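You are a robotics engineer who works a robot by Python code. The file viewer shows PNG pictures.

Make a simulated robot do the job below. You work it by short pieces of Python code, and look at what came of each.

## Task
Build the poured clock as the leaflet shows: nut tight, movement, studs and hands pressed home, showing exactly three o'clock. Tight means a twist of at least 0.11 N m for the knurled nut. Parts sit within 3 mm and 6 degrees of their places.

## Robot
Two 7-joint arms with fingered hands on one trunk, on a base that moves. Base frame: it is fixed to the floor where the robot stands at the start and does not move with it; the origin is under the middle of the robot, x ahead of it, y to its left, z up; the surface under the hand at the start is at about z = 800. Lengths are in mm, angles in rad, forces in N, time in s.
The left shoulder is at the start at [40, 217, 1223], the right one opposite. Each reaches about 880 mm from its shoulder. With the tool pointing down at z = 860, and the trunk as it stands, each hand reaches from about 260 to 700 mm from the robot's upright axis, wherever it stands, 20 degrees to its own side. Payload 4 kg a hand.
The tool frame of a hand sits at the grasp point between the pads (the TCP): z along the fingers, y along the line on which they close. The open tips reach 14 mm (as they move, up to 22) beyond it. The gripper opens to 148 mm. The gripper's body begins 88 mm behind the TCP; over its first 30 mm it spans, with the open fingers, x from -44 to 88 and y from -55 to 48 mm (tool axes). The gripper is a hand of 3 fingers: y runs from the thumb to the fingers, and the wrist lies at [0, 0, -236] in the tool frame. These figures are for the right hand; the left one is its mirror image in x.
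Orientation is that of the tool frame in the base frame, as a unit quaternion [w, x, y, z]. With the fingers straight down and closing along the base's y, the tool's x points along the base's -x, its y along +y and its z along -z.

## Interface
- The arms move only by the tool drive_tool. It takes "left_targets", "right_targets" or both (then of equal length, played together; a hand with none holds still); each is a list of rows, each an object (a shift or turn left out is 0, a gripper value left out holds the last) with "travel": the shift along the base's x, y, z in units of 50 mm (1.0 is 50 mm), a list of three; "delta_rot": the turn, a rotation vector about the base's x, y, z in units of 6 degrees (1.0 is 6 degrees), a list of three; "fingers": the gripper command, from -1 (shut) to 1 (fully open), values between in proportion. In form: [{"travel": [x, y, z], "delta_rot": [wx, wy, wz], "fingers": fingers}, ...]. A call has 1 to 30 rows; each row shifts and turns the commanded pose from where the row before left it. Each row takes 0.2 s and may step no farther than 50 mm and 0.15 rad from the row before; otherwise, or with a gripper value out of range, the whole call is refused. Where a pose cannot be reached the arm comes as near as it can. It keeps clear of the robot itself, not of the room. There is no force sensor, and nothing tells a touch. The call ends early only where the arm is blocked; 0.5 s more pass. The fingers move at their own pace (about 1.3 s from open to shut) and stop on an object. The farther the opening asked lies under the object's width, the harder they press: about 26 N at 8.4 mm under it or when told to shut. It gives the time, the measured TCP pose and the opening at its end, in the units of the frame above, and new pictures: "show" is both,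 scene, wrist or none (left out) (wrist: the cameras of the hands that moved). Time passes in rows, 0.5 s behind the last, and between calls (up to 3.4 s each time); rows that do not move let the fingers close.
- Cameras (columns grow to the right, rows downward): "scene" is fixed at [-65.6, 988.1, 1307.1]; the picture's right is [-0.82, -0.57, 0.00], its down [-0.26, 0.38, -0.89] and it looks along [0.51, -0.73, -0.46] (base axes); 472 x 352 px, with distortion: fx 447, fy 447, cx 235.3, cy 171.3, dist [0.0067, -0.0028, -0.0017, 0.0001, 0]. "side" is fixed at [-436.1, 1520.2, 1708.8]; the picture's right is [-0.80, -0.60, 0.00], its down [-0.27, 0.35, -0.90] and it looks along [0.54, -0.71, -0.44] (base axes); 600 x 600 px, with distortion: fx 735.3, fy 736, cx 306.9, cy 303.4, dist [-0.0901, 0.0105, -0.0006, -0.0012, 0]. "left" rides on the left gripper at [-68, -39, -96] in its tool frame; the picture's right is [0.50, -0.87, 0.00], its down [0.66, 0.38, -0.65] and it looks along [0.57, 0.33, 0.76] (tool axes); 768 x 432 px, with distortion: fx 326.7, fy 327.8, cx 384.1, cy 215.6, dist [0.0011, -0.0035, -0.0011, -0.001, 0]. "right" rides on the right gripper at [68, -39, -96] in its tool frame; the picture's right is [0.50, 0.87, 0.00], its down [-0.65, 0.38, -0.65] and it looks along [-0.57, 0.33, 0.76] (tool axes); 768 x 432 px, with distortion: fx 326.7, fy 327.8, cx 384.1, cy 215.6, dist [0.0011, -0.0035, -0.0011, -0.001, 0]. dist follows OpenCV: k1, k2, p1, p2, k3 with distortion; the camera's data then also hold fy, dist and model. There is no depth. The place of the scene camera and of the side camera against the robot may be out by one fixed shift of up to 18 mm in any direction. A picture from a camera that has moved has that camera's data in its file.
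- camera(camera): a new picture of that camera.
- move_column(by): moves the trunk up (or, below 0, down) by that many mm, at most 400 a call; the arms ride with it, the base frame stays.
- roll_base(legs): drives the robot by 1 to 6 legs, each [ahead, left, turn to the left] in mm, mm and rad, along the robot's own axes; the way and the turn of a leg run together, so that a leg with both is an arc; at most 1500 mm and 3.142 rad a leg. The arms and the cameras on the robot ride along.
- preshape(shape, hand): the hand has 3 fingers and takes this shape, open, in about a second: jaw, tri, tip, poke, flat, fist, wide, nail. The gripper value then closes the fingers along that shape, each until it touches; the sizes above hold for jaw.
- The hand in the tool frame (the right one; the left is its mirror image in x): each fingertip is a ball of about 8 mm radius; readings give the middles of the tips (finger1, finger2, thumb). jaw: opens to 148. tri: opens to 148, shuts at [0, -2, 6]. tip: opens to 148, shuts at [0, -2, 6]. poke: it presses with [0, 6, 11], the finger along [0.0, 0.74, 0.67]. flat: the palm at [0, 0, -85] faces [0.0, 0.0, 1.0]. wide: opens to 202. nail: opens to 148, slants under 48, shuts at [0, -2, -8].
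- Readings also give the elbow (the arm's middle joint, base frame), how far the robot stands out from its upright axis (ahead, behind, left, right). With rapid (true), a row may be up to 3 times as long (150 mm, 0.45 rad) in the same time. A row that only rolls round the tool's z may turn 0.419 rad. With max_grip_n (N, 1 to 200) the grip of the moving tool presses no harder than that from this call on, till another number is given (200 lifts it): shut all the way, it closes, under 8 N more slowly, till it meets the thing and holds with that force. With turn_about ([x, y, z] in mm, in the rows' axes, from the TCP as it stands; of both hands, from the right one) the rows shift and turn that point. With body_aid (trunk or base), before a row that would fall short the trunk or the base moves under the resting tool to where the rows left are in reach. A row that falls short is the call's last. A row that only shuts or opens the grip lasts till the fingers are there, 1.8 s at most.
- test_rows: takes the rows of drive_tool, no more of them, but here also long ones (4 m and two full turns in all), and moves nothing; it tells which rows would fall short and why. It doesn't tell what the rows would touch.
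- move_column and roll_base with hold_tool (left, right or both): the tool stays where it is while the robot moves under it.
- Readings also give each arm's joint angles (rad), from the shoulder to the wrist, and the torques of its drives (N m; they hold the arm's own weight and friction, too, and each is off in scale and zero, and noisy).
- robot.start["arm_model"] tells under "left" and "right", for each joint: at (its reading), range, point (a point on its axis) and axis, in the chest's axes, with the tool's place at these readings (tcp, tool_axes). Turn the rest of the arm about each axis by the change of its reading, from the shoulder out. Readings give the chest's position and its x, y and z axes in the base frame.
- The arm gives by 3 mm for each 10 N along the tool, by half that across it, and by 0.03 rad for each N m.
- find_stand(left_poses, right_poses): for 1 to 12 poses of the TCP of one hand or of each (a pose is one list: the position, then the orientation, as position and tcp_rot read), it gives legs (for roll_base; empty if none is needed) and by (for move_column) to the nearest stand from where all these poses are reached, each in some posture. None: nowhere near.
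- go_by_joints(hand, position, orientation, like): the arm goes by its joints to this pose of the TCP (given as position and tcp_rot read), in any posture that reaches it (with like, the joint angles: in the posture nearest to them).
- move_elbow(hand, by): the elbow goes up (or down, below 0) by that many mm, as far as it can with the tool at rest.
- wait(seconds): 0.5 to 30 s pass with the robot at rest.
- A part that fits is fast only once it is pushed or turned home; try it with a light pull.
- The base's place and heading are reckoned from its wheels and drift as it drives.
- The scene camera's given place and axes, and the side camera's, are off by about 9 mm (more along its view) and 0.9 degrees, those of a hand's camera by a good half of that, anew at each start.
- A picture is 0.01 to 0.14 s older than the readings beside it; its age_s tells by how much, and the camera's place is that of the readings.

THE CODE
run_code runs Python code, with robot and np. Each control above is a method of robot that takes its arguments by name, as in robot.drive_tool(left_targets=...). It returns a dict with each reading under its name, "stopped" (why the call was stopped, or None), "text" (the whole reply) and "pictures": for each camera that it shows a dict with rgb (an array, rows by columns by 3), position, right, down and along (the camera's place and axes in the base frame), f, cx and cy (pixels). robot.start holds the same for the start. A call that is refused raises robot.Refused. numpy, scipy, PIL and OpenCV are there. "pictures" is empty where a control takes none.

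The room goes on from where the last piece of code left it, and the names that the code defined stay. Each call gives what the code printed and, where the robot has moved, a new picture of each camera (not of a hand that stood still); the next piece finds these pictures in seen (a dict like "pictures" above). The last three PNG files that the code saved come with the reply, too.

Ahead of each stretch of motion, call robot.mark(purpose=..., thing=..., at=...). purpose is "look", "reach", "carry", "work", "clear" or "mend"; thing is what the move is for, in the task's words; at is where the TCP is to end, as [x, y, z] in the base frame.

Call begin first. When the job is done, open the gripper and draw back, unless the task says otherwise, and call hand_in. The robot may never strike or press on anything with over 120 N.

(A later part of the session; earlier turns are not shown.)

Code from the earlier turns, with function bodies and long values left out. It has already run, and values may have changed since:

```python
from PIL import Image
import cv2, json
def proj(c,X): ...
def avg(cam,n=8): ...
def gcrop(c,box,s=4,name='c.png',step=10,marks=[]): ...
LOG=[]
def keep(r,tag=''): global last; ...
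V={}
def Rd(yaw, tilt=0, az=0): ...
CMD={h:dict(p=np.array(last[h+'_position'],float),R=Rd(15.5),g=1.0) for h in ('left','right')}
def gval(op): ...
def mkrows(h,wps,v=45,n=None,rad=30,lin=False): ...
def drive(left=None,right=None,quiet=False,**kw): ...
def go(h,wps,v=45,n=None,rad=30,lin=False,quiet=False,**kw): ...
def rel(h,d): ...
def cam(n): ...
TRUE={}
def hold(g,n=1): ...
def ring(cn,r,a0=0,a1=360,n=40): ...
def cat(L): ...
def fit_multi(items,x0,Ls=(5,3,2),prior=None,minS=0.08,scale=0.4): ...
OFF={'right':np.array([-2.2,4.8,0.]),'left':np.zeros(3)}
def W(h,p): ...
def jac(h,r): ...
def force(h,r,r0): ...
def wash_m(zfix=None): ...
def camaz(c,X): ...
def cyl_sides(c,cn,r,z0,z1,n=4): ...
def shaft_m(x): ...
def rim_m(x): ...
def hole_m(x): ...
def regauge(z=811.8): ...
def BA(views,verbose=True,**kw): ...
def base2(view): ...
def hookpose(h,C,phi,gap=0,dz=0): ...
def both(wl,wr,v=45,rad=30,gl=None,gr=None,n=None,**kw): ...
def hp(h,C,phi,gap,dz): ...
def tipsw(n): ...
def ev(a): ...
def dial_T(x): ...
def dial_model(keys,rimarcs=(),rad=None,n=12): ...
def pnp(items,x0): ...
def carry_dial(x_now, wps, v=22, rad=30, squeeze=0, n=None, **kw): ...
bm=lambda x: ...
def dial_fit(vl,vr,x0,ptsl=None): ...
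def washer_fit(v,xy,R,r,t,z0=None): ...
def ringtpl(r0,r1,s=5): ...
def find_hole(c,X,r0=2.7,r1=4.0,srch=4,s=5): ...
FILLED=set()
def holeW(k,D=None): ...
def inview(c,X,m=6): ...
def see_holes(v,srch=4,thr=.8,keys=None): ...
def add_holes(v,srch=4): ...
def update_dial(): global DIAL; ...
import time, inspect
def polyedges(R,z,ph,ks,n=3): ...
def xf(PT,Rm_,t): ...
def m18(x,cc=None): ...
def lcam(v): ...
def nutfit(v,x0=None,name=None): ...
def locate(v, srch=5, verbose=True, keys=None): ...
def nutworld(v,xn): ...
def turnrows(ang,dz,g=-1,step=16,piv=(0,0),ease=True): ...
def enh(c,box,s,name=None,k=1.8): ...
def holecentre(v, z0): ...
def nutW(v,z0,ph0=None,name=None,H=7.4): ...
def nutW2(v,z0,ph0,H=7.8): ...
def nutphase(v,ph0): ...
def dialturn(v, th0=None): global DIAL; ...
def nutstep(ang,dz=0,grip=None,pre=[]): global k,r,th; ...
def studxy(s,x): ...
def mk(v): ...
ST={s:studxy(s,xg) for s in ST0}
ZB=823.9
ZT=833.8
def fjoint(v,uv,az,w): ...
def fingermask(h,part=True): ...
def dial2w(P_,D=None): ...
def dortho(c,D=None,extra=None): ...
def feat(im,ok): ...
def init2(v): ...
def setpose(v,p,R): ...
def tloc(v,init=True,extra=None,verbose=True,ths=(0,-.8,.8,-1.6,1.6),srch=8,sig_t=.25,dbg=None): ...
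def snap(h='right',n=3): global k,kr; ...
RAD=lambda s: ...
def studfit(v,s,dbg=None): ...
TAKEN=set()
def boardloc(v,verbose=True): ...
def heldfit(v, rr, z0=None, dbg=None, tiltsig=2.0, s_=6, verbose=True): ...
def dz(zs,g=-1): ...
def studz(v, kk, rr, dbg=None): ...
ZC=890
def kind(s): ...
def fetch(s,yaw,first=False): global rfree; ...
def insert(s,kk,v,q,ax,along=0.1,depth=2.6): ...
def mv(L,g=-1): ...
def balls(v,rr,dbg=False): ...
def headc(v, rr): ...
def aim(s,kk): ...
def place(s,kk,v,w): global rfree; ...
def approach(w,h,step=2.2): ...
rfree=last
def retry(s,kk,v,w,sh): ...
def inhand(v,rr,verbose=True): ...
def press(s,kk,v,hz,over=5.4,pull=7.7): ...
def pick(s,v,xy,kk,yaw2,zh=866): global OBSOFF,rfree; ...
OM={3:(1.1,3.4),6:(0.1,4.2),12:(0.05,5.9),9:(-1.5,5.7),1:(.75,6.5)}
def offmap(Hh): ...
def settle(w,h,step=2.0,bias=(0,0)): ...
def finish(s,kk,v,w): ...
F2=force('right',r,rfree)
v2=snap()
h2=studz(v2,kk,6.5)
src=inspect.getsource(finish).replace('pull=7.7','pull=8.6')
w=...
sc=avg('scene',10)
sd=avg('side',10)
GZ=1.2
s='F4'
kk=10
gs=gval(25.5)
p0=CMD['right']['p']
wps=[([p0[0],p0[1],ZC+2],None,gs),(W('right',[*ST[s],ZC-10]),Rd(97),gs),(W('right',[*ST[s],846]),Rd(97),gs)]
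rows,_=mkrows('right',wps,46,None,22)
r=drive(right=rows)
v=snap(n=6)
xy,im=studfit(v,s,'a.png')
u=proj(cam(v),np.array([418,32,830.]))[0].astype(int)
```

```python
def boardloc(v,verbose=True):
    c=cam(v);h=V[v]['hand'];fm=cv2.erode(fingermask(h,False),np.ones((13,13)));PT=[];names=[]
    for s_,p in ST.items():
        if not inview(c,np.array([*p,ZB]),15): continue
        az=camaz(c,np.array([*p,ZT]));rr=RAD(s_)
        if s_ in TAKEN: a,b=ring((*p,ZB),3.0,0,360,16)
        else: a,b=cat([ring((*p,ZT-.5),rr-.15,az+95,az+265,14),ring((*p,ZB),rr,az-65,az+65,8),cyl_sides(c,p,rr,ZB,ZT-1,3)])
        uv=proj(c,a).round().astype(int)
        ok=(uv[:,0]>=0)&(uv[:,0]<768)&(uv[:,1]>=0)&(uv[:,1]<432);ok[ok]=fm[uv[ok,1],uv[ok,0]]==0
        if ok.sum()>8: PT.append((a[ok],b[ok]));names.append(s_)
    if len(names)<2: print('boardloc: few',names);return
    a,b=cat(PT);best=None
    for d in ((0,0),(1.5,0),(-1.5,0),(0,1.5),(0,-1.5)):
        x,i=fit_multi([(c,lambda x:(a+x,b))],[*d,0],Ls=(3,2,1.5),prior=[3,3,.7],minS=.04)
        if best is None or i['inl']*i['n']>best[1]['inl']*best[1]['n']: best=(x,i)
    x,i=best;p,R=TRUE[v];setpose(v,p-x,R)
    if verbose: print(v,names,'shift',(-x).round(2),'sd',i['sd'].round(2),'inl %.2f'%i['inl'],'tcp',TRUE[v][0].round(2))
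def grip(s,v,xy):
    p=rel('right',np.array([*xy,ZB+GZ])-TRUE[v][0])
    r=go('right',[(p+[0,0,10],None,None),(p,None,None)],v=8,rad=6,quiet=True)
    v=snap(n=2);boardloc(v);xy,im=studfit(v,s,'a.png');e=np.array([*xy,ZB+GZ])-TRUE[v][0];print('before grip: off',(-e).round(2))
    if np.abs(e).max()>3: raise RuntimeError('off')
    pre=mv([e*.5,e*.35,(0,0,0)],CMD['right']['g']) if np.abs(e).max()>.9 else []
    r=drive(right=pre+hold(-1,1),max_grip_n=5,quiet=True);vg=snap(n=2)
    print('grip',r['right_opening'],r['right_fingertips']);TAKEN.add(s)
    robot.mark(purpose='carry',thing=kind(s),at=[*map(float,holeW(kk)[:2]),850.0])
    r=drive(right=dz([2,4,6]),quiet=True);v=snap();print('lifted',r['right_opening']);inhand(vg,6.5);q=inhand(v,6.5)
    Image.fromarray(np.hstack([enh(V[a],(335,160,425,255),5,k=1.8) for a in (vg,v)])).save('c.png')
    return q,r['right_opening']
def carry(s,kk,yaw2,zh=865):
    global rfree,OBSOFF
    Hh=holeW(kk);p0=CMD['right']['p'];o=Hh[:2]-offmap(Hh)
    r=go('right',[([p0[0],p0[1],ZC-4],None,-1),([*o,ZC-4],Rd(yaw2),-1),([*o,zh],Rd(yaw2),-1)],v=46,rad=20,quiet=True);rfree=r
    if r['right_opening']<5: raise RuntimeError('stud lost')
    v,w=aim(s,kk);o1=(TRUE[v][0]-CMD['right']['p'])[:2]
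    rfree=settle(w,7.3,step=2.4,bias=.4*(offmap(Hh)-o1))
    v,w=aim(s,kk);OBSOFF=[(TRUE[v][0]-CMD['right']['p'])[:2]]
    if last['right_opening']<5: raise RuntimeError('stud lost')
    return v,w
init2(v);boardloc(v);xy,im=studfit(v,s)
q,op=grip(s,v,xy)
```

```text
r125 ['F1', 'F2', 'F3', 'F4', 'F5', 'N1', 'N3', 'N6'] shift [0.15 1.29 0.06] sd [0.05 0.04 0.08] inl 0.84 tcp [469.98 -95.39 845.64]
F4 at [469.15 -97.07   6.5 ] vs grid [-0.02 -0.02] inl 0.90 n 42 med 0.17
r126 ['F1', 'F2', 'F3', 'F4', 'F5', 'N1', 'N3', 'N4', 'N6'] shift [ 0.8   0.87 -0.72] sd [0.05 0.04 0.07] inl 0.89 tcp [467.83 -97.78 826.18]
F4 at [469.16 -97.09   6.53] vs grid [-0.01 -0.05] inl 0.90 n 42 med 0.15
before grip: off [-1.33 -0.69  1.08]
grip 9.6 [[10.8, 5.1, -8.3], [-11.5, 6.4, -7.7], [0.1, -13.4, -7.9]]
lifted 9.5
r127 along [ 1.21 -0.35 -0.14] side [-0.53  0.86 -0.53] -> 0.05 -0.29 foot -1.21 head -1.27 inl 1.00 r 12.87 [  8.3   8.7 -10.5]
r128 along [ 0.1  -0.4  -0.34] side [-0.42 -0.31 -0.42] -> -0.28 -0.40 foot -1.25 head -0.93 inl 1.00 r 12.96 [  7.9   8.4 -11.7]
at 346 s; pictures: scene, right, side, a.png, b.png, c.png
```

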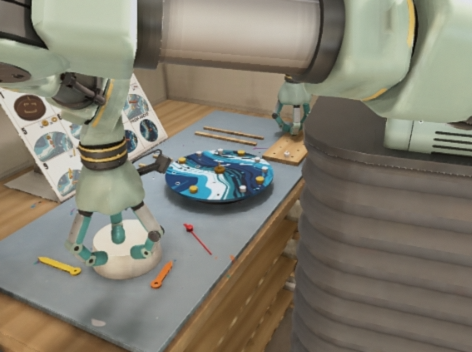

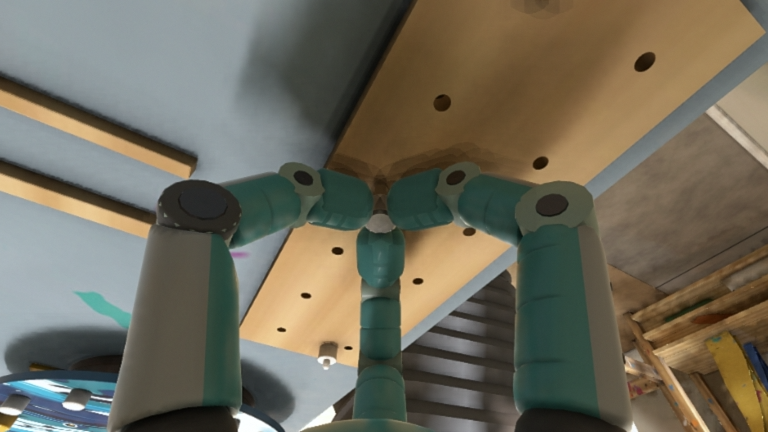

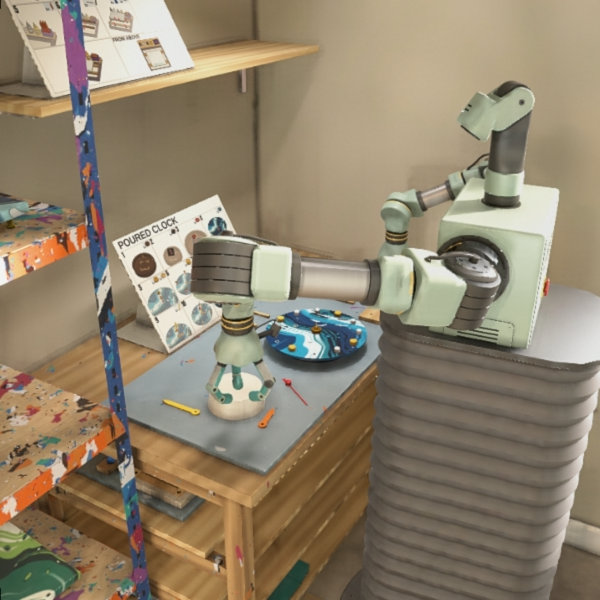

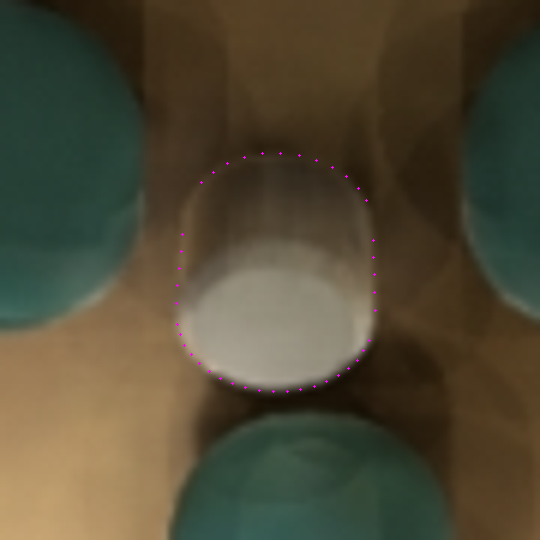

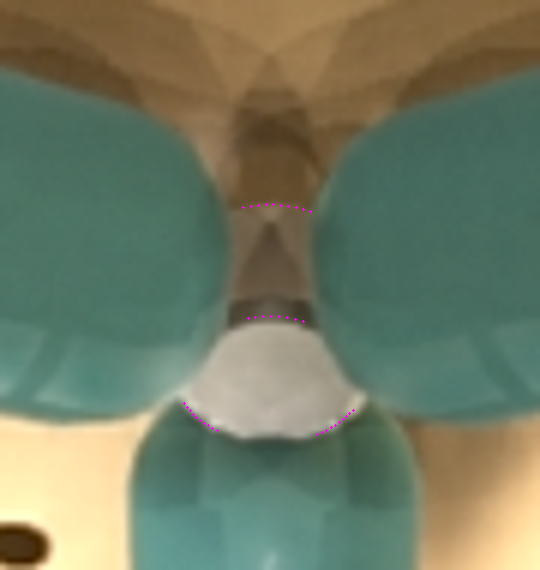

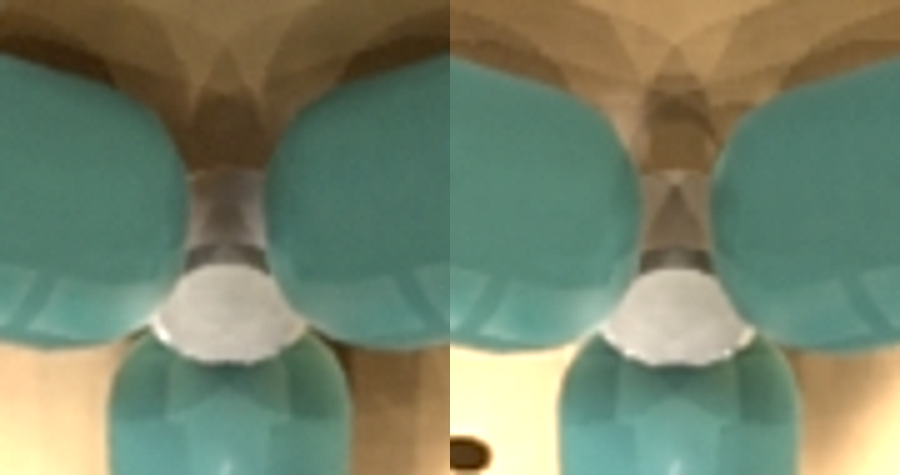

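```python
src=inspect.getsource(press);exec(src)
def finish(s,kk,v,w):
    def bias(): return .5*(np.mean(OBSOFF+[OBSOFF[-1]*.5+offmap(holeW(kk))*.5],0)-OBSOFF[-1])
    if np.hypot(*w[:2])>1.3 and w[2]>6.4:
        settle(w,6.0,bias=bias());v,w=aim(s,kk);OBSOFF.append((TRUE[v][0]-CMD['right']['p'])[:2])
    robot.mark(purpose='work',thing=kind(s),at=[*map(float,holeW(kk)[:2]),850.0])
    z0=TRUE[v][0][2]-(w[2]-2.4);settle(w,2.4,step=1.7,bias=bias())
    for it in range(2):
        v,w=aim(s,kk);hz=studz(v,kk,RAD(s));sh=TRUE[v][0][2]-z0;F=force('right',last,rfree);print('short %.2f'%sh)
        if last['right_opening']<5: raise RuntimeError('stud lost')
        bad=sh>1.1 or F[2]<-3.5 or w[2]>3.7
        if not bad: break
        if it==1 or np.hypot(*w[:2])>1.8 or np.hypot(*w[:2])<.5: print('NOT IN');return v,w,False
        drive(right=mv([(-w[0]*.55,-w[1]*.55,.3),(-w[0]*.4,-w[1]*.4,0),(0,0,-.6)]),quiet=True);z0-=.3
    OM[kk]=tuple(np.mean(OBSOFF+[(TRUE[v][0]-CMD['right']['p'])[:2]],0))
    h1,h2,F2=press(s,kk,v,(hz+w[2])/2,over=5.4,pull=8.3)
    ok=h1<.5 and h2<.5 and F2[2]>2.5;print('home' if ok else 'CHECK')
    if ok: FILLED.add(kk)
    return v,w,ok
OM.pop(8,None)
v,w=carry(s,kk,96)
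if np.hypot(*w[:2])<2.5 and w[2]>5.3: v,w,ok=finish(s,kk,v,w)
```

```text
Traceback (most recent call last):
  File "code158", line 21, in <module>
    v,w=carry(s,kk,96)
        ~~~~~^^^^^^^^^
  File "code157", line 34, in carry
    if r['right_opening']<5: raise RuntimeError('stud lost')
                             ^^^^^^^^^^^^^^^^^^^^^^^^^^^^^^^
RuntimeError: stud lost
at 350 s; pictures: scene, right, side
```

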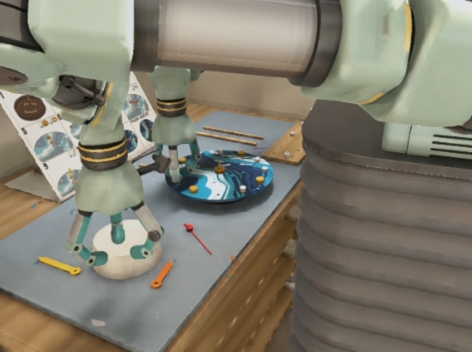

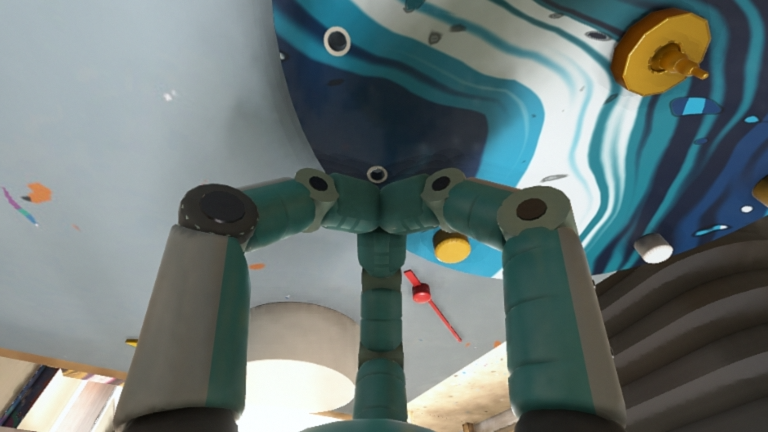

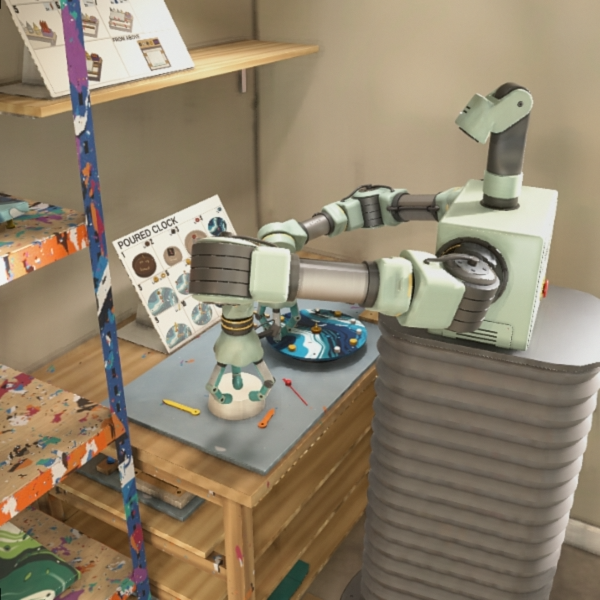

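```python
sc=avg('scene',10);sd=avg('side',10)
gcrop(sc,(130,90,330,240),6,'a.png',0);gcrop(sd,(230,260,400,380),7,'b.png',0)
v=snap();Image.fromarray(V[v]['rgb']).resize((1536,864),Image.BICUBIC).save('c.png')
prev_=None
for tag,r_ in LOG:
    if r_['t']>176 and prev_ is not None and np.linalg.norm(np.array(r_['right_position'])-prev_['right_position'])>100:
        print('%.1f'%(r_['t']-prev_['t']),prev_['right_position'],'->',r_['right_position'],prev_['right_opening'],r_['right_opening'],prev_['right_joint angles'],r_['right_joint angles'])
    prev_=r_
print(last['text'])
```

```text
3.0 [450.6, 68.8, 924.9] -> [461.3, -8.4, 845.0] 32.9 30.5 [1.796, 1.286, -2.075, 2.124, -2.122, 1.543, 1.356] [1.655, 1.37, -2.169, 1.92, -2.101, 1.278, 0.389]
2.4 [459.0, -9.5, 850.8] -> [493.5, 136.9, 870.1] 15.4 15.3 [1.658, 1.384, -2.149, 1.932, -2.108, 1.314, 0.367] [1.585, 1.028, -2.007, 1.936, -2.119, 1.389, 0.691]
3.0 [492.1, 136.9, 853.0] -> [414.4, -59.8, 847.1] 29.2 29.7 [1.541, 1.018, -2.004, 1.915, -2.133, 1.361, 0.707] [1.703, 1.567, -2.21, 1.995, -2.176, 1.326, -0.782]
3.1 [414.4, -58.6, 826.5] -> [376.2, 229.7, 861.4] 14.6 14.6 [1.655, 1.534, -2.236, 1.965, -2.166, 1.232, -0.728] [1.452, 0.84, -1.95, 2.306, -2.402, 1.538, 0.194]
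3.0 [375.6, 232.6, 853.5] -> [473.5, -140.4, 846.6] 28.2 28.6 [1.428, 0.831, -1.95, 2.29, -2.421, 1.531, 0.197] [1.374, 1.517, -1.848, 1.59, -1.962, 1.3, -0.131]
3.7 [474.7, -143.0, 826.0] -> [583.8, 253.8, 862.9] 14.6 15.0 [1.328, 1.491, -1.864, 1.55, -1.925, 1.223, -0.119] [1.408, 0.658, -1.716, 1.463, -2.142, 1.576, 0.51]
3.7 [583.8, 252.5, 851.8] -> [424.9, -147.6, 846.4] 29.6 29.5 [1.388, 0.656, -1.716, 1.449, -2.147, 1.555, 0.51] [1.403, 1.648, -1.895, 1.752, -2.019, 1.283, -1.126]
4.5 [425.0, -149.2, 825.6] -> [468.0, 347.7, 863.1] 15.3 15.1 [1.367, 1.618, -1.93, 1.717, -1.988, 1.192, -1.098] [1.395, 0.52, -1.758, 1.813, -2.272, 1.613, -0.045]
2.7 [469.8, 344.9, 853.3] -> [450.5, 37.2, 847.2] 27.5 27.6 [1.377, 0.524, -1.765, 1.796, -2.279, 1.595, -0.052] [1.201, 1.328, -1.646, 2.007, -2.267, 1.452, 0.469]
2.7 [452.7, 36.0, 826.2] -> [578.3, 201.4, 867.0] 10.3 9.8 [1.155, 1.307, -1.653, 1.967, -2.272, 1.395, 0.482] [1.356, 0.794, -1.63, 1.546, -2.206, 1.627, 0.211]
2.6 [575.6, 198.0, 854.7] -> [463.6, -51.0, 846.7] 24.3 25.1 [1.328, 0.799, -1.628, 1.543, -2.213, 1.599, 0.218] [1.192, 1.454, -1.634, 1.834, -2.135, 1.382, 0.178]
2.9 [462.8, -53.2, 826.3] -> [540.1, 157.0, 867.5] 10.5 9.7 [1.147, 1.435, -1.646, 1.799, -2.124, 1.312, 0.197] [1.286, 0.944, -1.574, 1.723, -2.267, 1.642, 0.476]
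2.8 [541.6, 154.8, 853.9] -> [402.5, 30.8, 845.8] 25.0 24.8 [1.255, 0.937, -1.573, 1.703, -2.274, 1.611, 0.48] [1.258, 1.422, -1.756, 2.189, -2.332, 1.435, -0.464]
2.3 [403.4, 28.9, 825.2] -> [437.8, 145.1, 863.5] 10.3 9.8 [1.211, 1.403, -1.772, 2.149, -2.346, 1.368, -0.442] [1.319, 1.094, -1.71, 2.143, -2.351, 1.609, -0.262]
1.9 [437.2, 145.0, 850.5] -> [409.2, -12.5, 845.3] 24.6 24.7 [1.29, 1.089, -1.712, 2.124, -2.365, 1.581, -0.258] [1.236, 1.499, -1.737, 2.094, -2.253, 1.379, -0.627]
2.7 [409.2, -15.1, 825.7] -> [395.8, 178.3, 866.2] 10.8 10.6 [1.194, 1.48, -1.756, 2.059, -2.258, 1.309, -0.602] [1.278, 1.037, -1.679, 2.283, -2.428, 1.686, 0.175]
2.6 [396.8, 179.7, 850.6] -> [417.8, -101.0, 849.2] 25.1 25.2 [1.239, 1.021, -1.689, 2.264, -2.468, 1.665, 0.19] [1.206, 1.623, -1.698, 1.894, -2.087, 1.299, -0.949]
3.6 [419.0, -103.5, 825.8] -> [383.6, 284.4, 865.7] 10.0 10.0 [1.168, 1.593, -1.73, 1.852, -2.075, 1.213, -0.92] [1.293, 0.71, -1.688, 2.224, -2.471, 1.775, -0.161]
3.3 [385.6, 284.1, 853.5] -> [432.2, -191.9, 847.5] 24.7 25.5 [1.269, 0.707, -1.696, 2.199, -2.489, 1.752, -0.164] [1.286, 1.648, -1.789, 1.597, -1.922, 1.262, -1.3]
4.4 [429.7, -194.4, 825.0] -> [417.5, 326.8, 865.7] 11.2 0.0 [1.251, 1.62, -1.827, 1.562, -1.878, 1.171, -1.274] [1.299, 0.592, -1.649, 2.033, -2.429, 1.784, 0.03]
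3.9 [420.7, 326.4, 855.4] -> [469.2, -98.1, 845.8] 0.0 24.4 [1.279, 0.592, -1.658, 2.012, -2.442, 1.761, 0.024] [1.068, 1.497, -1.506, 1.717, -2.061, 1.356, 0.007]
3.6 [470.3, -98.7, 836.5] -> [522.6, 339.1, 867.1] 9.5 0.0 [1.044, 1.491, -1.508, 1.702, -2.054, 1.323, 0.012] [1.292, 0.529, -1.534, 1.621, -2.374, 1.792, 0.705]
t: 349.8
left_position: [369.2, 640.3, 915.6]
left_tcp_rot: [0.001, 0.58, 0.814, 0.002]
left_opening: 37.5
left_shape: nail
left_fingertips: [[-22.8, 14.1, -8.1], [23.3, 12.7, -8.8], [-0.3, -27.1, -8.0]]
left_joint angles: [1.831, 0.635, -2.197, 1.988, -1.904, 1.239, -2.138]
left_joint torques: [16.21, -0.92, 6.16, -0.03, 0.06, -0.07, -0.04]
left_elbow: [213.1, 836.9, 1287.5]
right_position: [522.6, 339.1, 867.1]
right_tcp_rot: [0.001, 0.744, -0.668, -0.002]
right_opening: 0.0
right_shape: nail
right_fingertips: [[5.9, 3.2, -7.6], [-5.9, 3.3, -7.0], [0.1, -6.3, -7.5]]
right_joint angles: [1.292, 0.529, -1.534, 1.621, -2.374, 1.792, 0.705]
right_joint torques: [17.06, 0.29, 6.95, 0.57, 0.04, -0.15, 0.21]
right_elbow: [440.9, 83.3, 1131.8]
right joints allow a turn about the tool's z of: [2.618, -4.014]
trunk travel left (down, up): [-395.0, 111.0]
robot x, y, heading: [-6.4, 346.3, 0.273]
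stands out: [570.0, 276.0, 484.0, 447.0]
chest position: [-4.7, 340.1, 1225.8]
chest axes: [[0.9637, 0.2671, 0.0011], [-0.2671, 0.9637, 0.0051], [0.0003, -0.0052, 1.0]]
at 350 s; pictures: a.png, b.png, c.png
```

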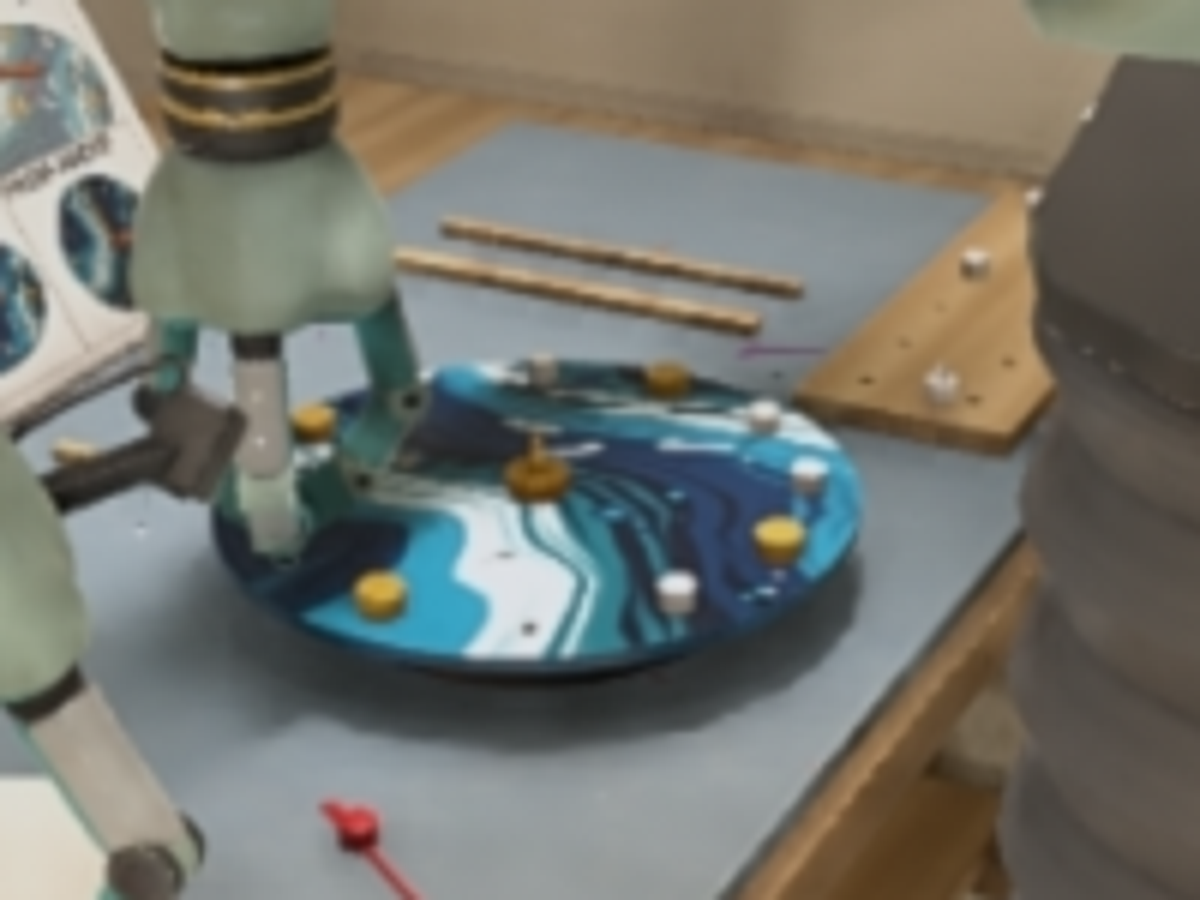

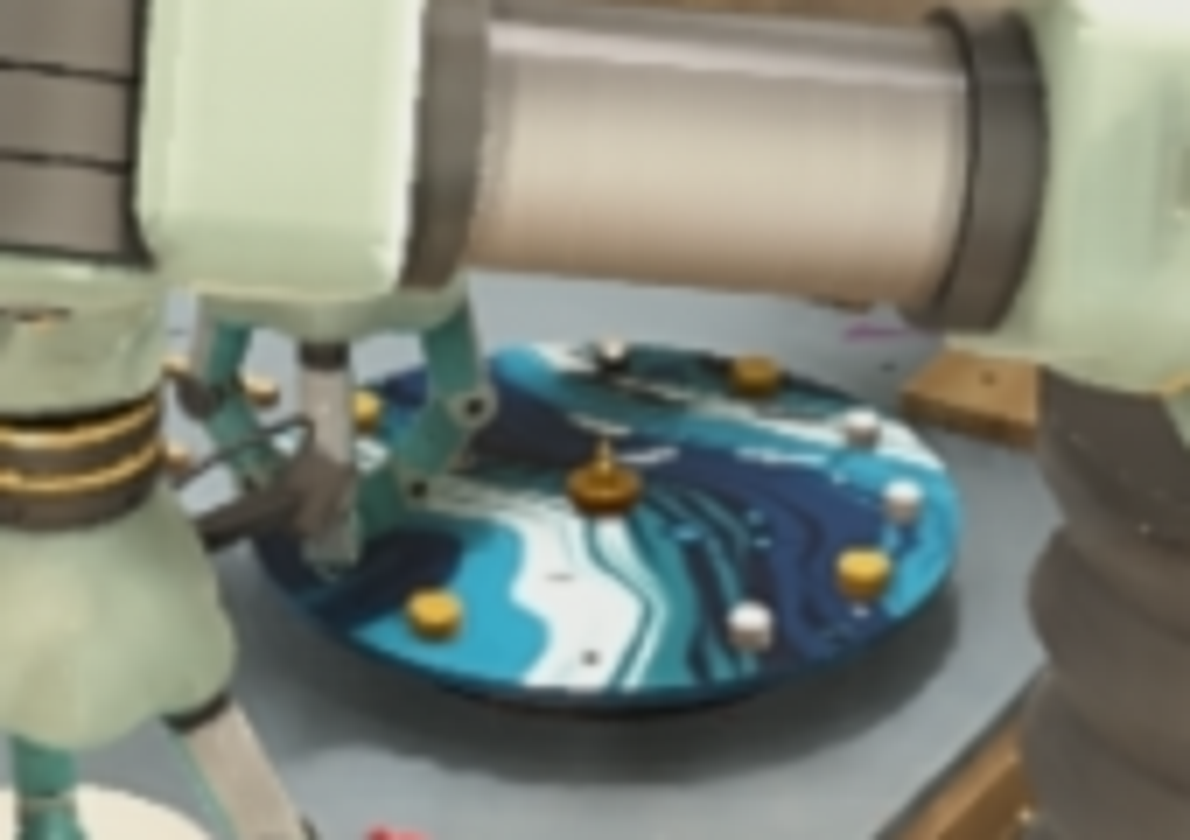

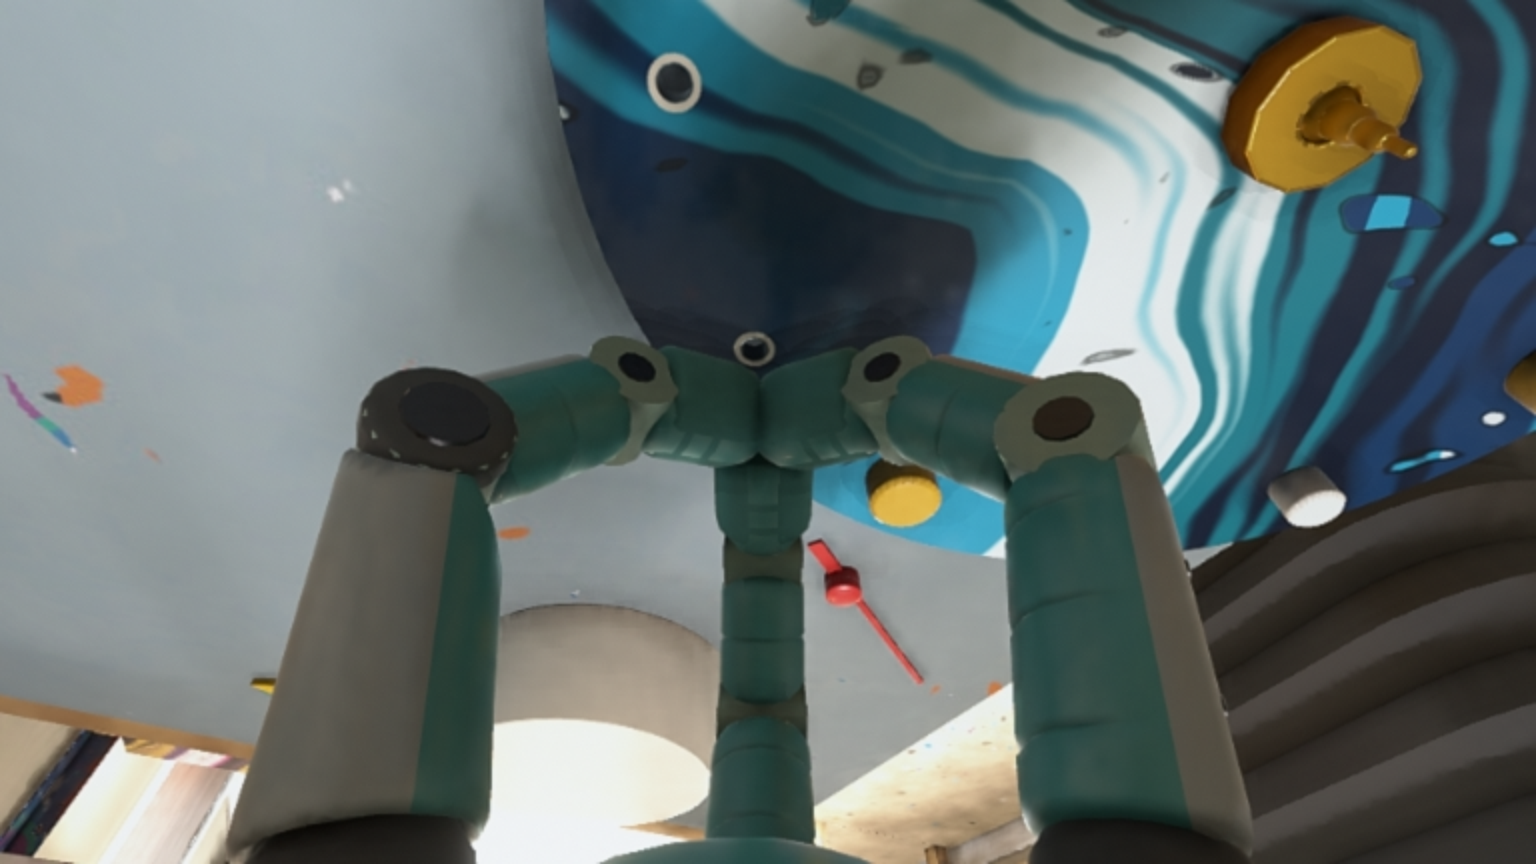

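```python
TAKEN.discard('F4');GZ=0.5;ZW=1.0
def goto_stud(s,yaw,purpose='reach'):
    gs=gval(25.5);robot.mark(purpose=purpose,thing='white stud',at=[*map(float,ST[s]),ZB+GZ])
    p0=CMD['right']['p']
    wps=[([p0[0],p0[1],ZC-2],None,gs),(W('right',[*ST[s],ZC-10]),Rd(yaw),gs),(W('right',[*ST[s],846]),Rd(yaw),gs)]
    rows,_=mkrows('right',wps,46,None,22)
    for q_ in rows: q_['fingers']=gs
    r=drive(right=rows)
    v=snap(n=4);boardloc(v);xy,im=studfit(v,s,'a.png');print('tcp-stud',(TRUE[v][0]-[*xy,ZB]).round(2));return v,xy
v,xy=goto_stud('F4',97,'mend')
```

```text
right t 353.8 stop None pos [468.2 -95.8 846.3] err [-1.2  7.4  0.3] roterr deg [ 0.15  0.17 -0.35] yaw 96.6 open 24.7 
   tips [[18.1, 10.4, -8.8], [-16.5, 9.8, -7.3], [-0.2, -21.5, -7.4]] q [1.098, 1.503, -1.531, 1.728, -2.065, 1.363, 0.017] elbow [237.9, -189.3, 1196.0] 
   tau [7.25, 7.36, 6.78, -0.02, 0.04, 0.01, 0.21] chest [-5.6, 337.0, 1224.3]
r130 ['F1', 'F2', 'F3', 'F4', 'F5', 'N1', 'N3', 'N5', 'N6'] shift [-0.02  0.04 -0.22] sd [0.06 0.04 0.09] inl 0.93 tcp [468.54 -95.34 845.6 ]
F4 at [468.9  -96.79   6.48] vs grid [-0.27  0.26] inl 0.93 n 42 med 0.22
tcp-stud [-0.36  1.45 21.7 ]
at 354 s; pictures: scene, right, side, a.png
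```

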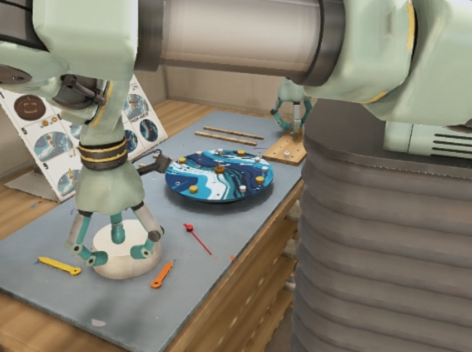

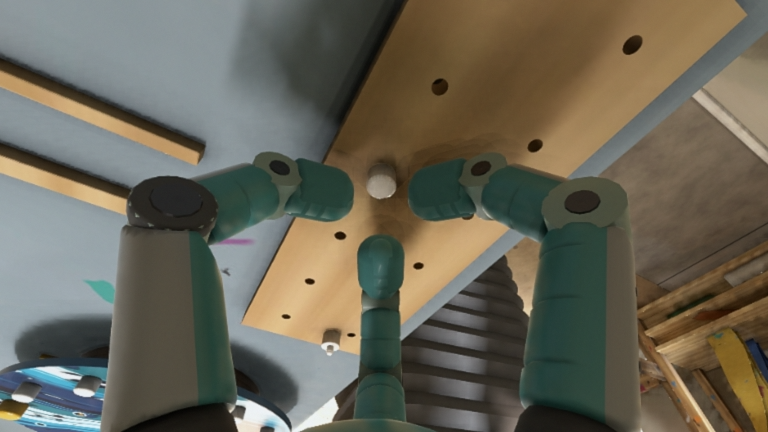

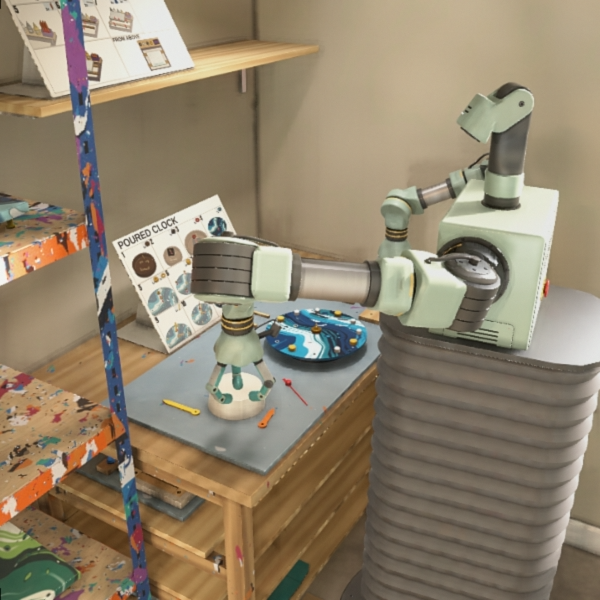

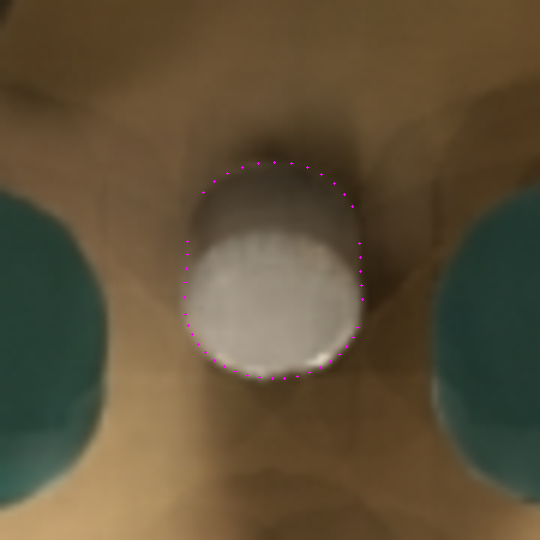

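```python
src=inspect.getsource(grip).replace('max_grip_n=5','max_grip_n=10').replace('dz([2,4,6])','dz([2,4,6,6,4])').replace("pre+hold(-1,1)","pre+hold(-1,2)");exec(src)
q,op=grip(s,v,xy)
```

```text
r131 ['F1', 'F2', 'F3', 'F4', 'F5', 'N1', 'N3', 'N4', 'N6'] shift [-0.18  0.97 -1.05] sd [0.05 0.04 0.06] inl 0.79 tcp [469.07 -98.42 825.53]
F4 at [468.8  -96.82   6.39] vs grid [-0.37  0.22] inl 0.95 n 42 med 0.29
before grip: off [ 0.26 -1.6   1.13]
grip 9.9 [[9.8, 5.8, -8.7], [-11.1, 5.7, -9.0], [0.2, -12.6, -8.5]]
lifted 9.9
r132 along [-0.25 -0.32 -0.83] side [-0.53  0.71 -0.53] -> -0.39 -0.32 foot -0.06 head 0.39 inl 0.97 r 12.50 [  7.1   7.7 -11.5]
r133 along [-0.61 -0.32 -0.68] side [-0.6   0.71 -0.6 ] -> -0.57 -0.38 foot -0.52 head 0.13 inl 1.00 r 12.70 [  7.1   7.9 -12.1]
at 359 s; pictures: scene, right, side, a.png, b.png, c.png
```

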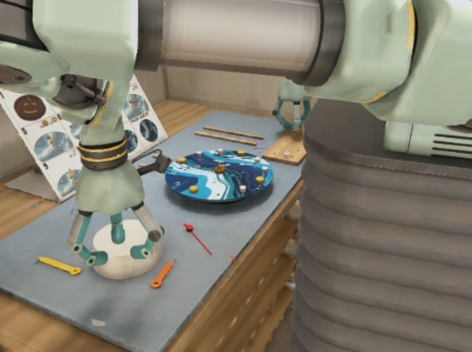

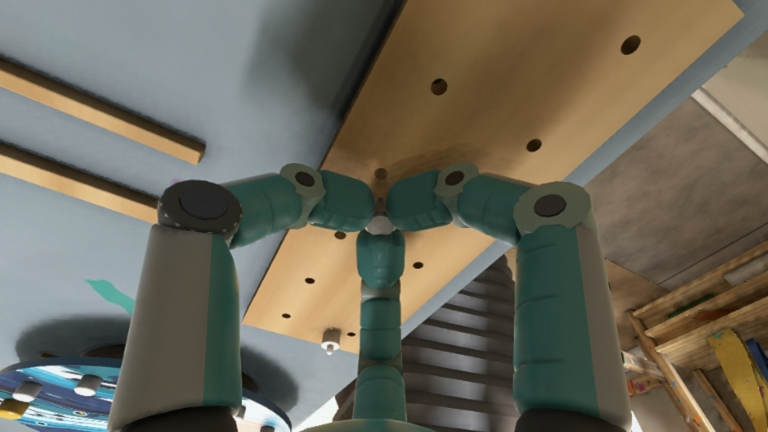

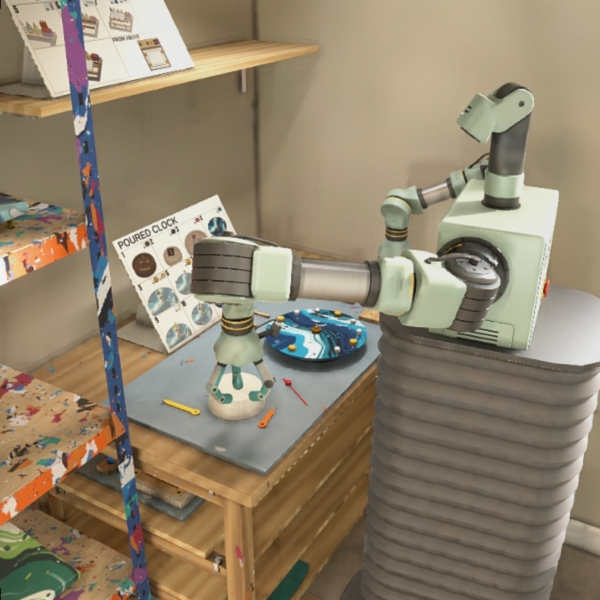

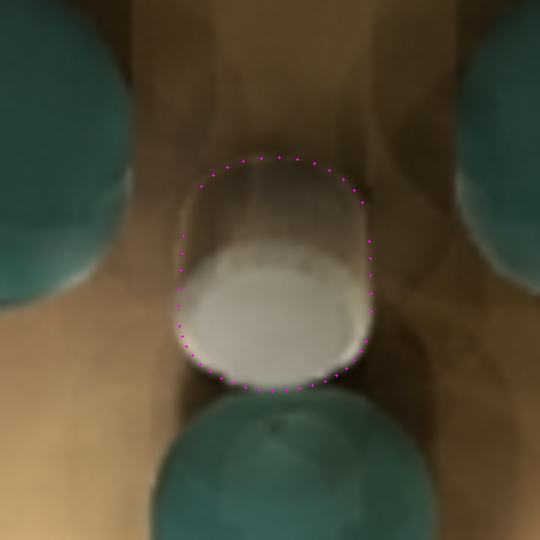

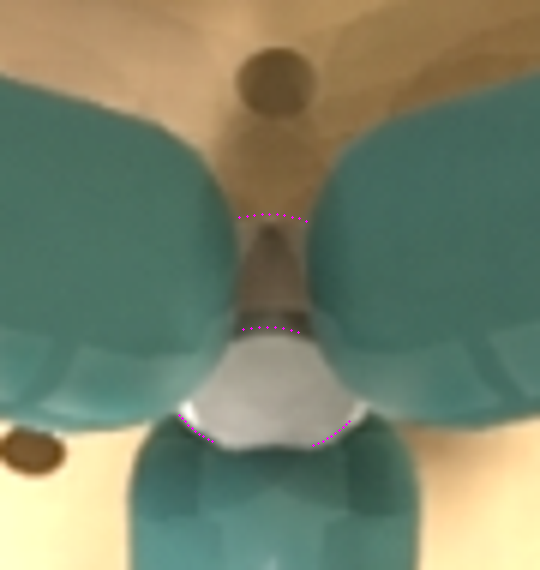

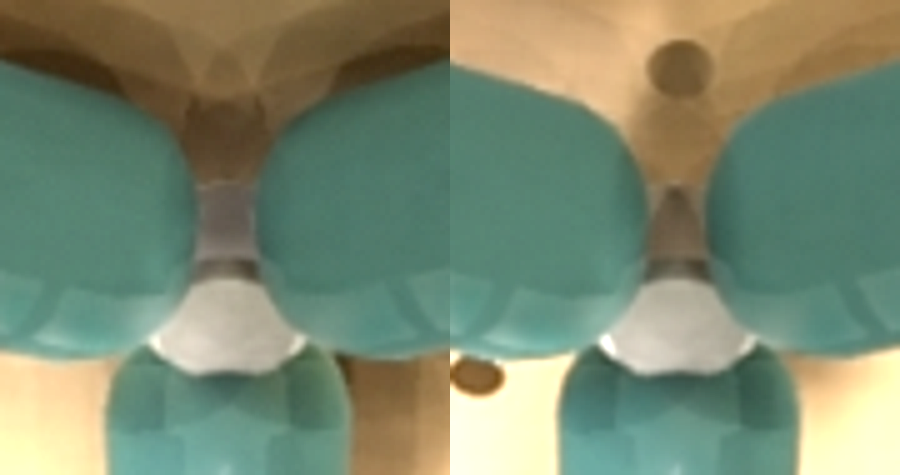

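```python
src=inspect.getsource(carry).replace('v=46','v=32');exec(src)
ZW=0.6
v,w=carry(s,kk,96)
```

```text
r134 along [-0.42 -0.28 -0.47] side [-0.66  0.65 -0.66] -> -0.41 -0.44 foot -0.29 head 0.18 inl 0.97 r 12.67 [  7.1   8.8 -11.9]
r134 open 9.9 tcp-hole [-2.96  2.84 18.34] foot-hole [-3.56  2.91 18.06] OFF [-3.5  8.6  1.6] F [0. 0. 0.]
r135 along [-0.64 -0.28 -0.46] side [-0.56  0.65 -0.56] -> -0.46 -0.36 foot -0.36 head 0.17 inl 0.84 r 12.72 [  7.1   8.2 -12.2]
r135 open 9.9 tcp-hole [ 0.2  -0.31  7.18] foot-hole [-0.36 -0.16  6.82] OFF [-2.7  7.2  1.2] F [0. 0. 0.]
at 365 s; pictures: scene, right, side, b.png
```

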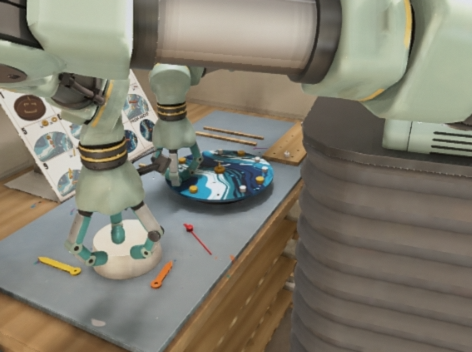

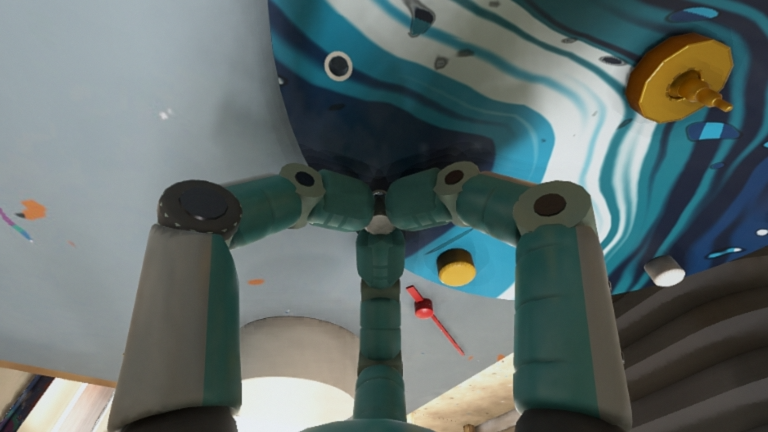

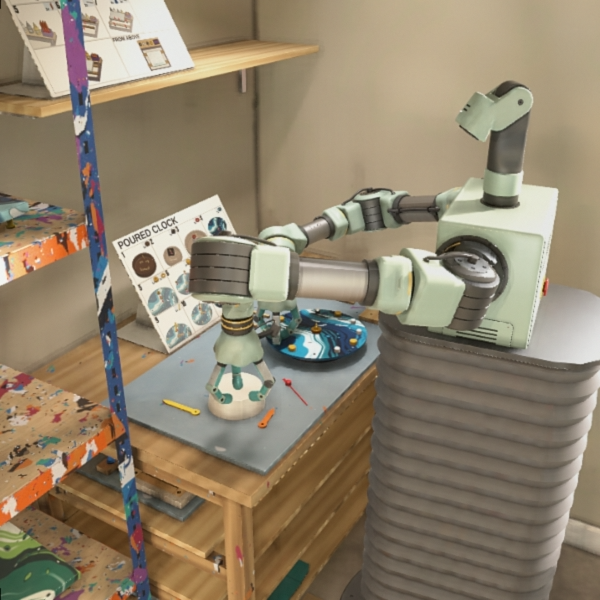

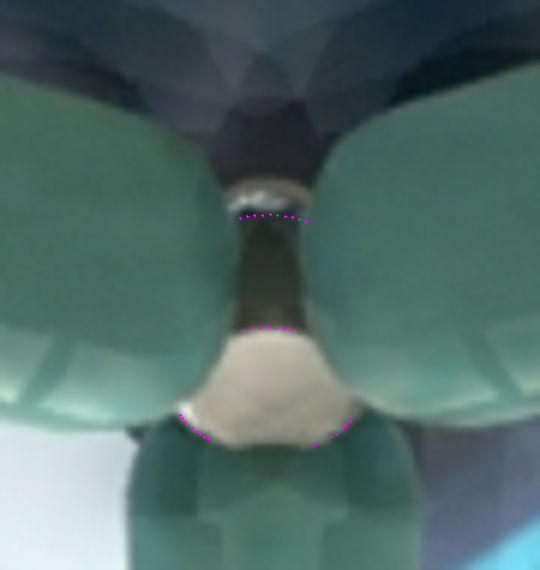

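```python
v,w,ok=finish(s,kk,v,w)
```

```text
r136 along [-0.58 -0.27 -0.06] side [-0.01  0.62 -0.01] -> -0.29 0.09 foot -0.83 head -0.50 inl 0.87 r 12.33 [  7.4   8.  -11.7]
r136 open 8.3 tcp-hole [0.22 0.46 2.41] foot-hole [0.12 0.74 1.58] OFF [-2.8  7.7  0.8] F [-0.4 -0.3  1.3]
r136 head over dial 2.82 side -0.00 inl 0.82
short -0.35
r137 head over dial 2.81 side 0.66 inl 0.89
press F [-0.6 -0.4 -3.1] tcp-hole [ 0.71  0.83 -2.61]
r138 head over dial 7.65 side -0.07 inl 0.82
pull F [-0.8 -0.8  1.8] tcp-hole [-0.24  0.46  1.97] read z 849.8 cmd z 850.5 open 4.2
CHECK
at 370 s; pictures: scene, right, side, b.png, c.png
```

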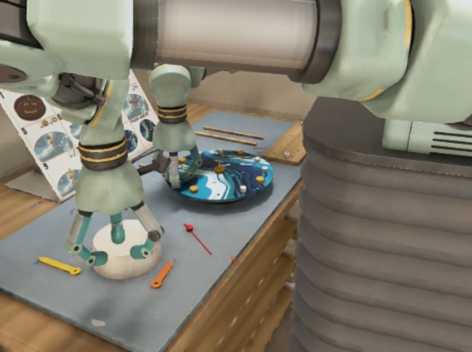

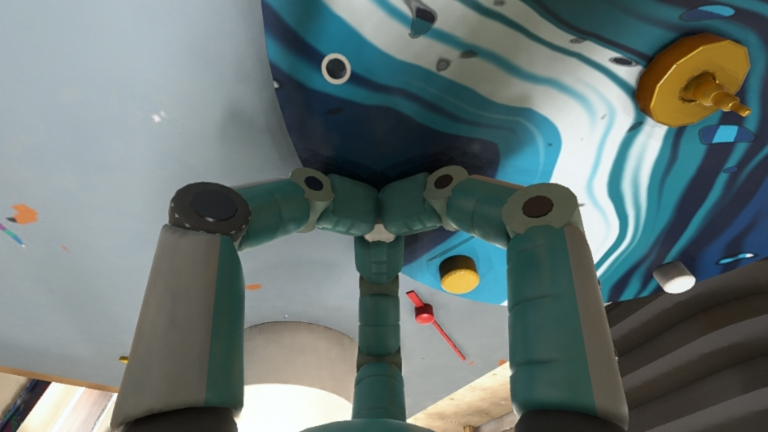

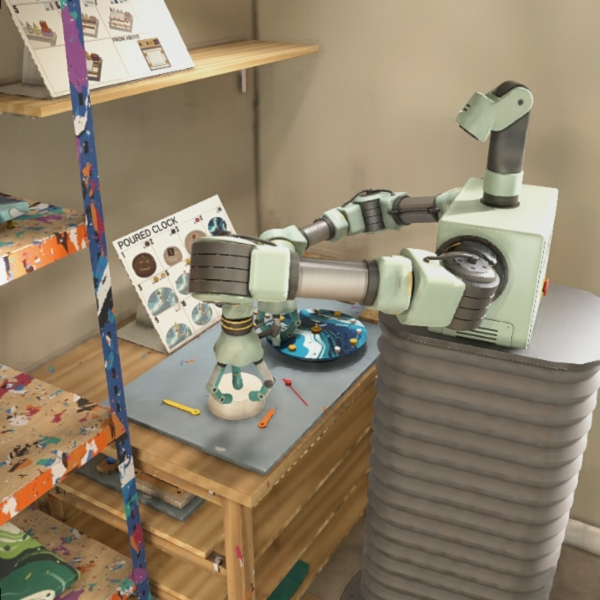

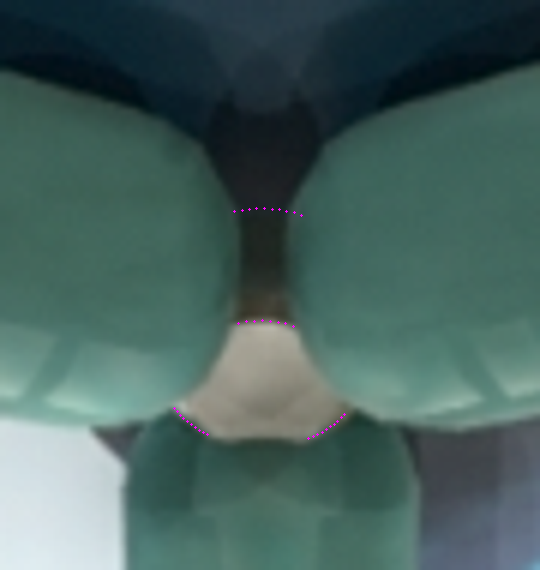

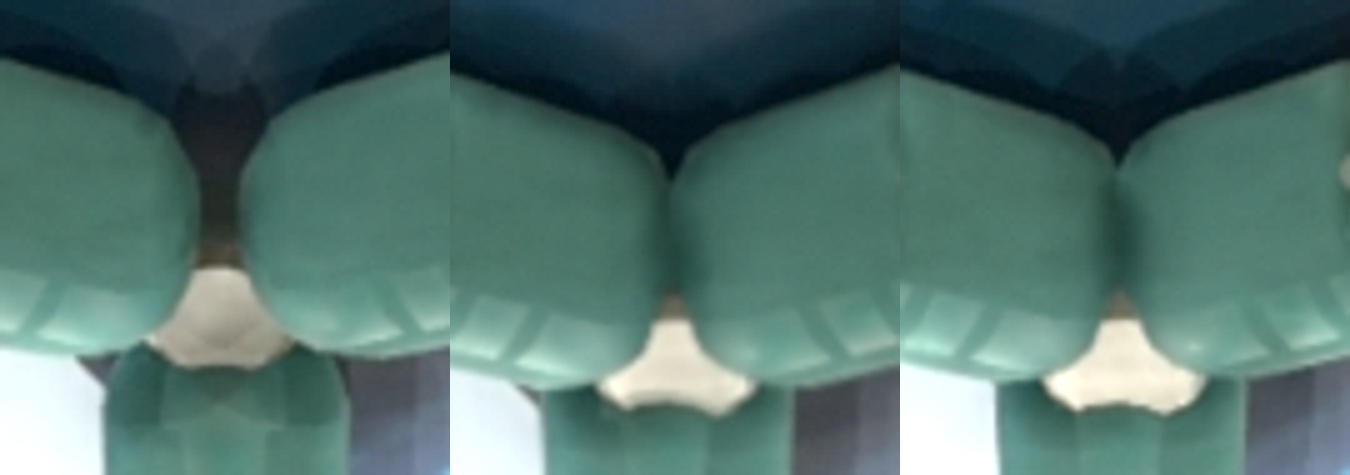

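```python
robot.mark(purpose='mend',thing='white stud',at=[*map(float,holeW(10)[:2]),847.0])
r=drive(right=mv([(.2,.1,-2),(.1,0,-2),(0,0,-1.8)]),quiet=True)
v=snap();tloc(v);print('F',force('right',r,rfree),(TRUE[v][0]-holeW(kk)).round(2),r['right_opening'],r['right_fingertips']);studz(v,kk,6.5)
Image.fromarray(np.hstack([enh(V[a],(335,160,425,255),5,k=1.8) for a in ('r137','r138',v)])).save('c.png')
```

```text
r139 blocks 71 ncc 0.99 rms 0.33 tcp [524.41 339.24 846.82] corr [-2.22  2.12  0.76  0.19 -0.18  1.08] sd [0.11 0.03 0.17] yaw 97.10 tilt [0.07 0.37]
F [-0.9 -1.3 -1.9] [ 1.41  0.85 -1.41] 3.9 [[7.9, 2.7, -9.4], [-8.0, 3.5, -8.9], [0.1, -8.6, -9.5]]
r139 head over dial 3.55 side 1.06 inl 0.86
at 372 s; pictures: scene, right, side, c.png
```

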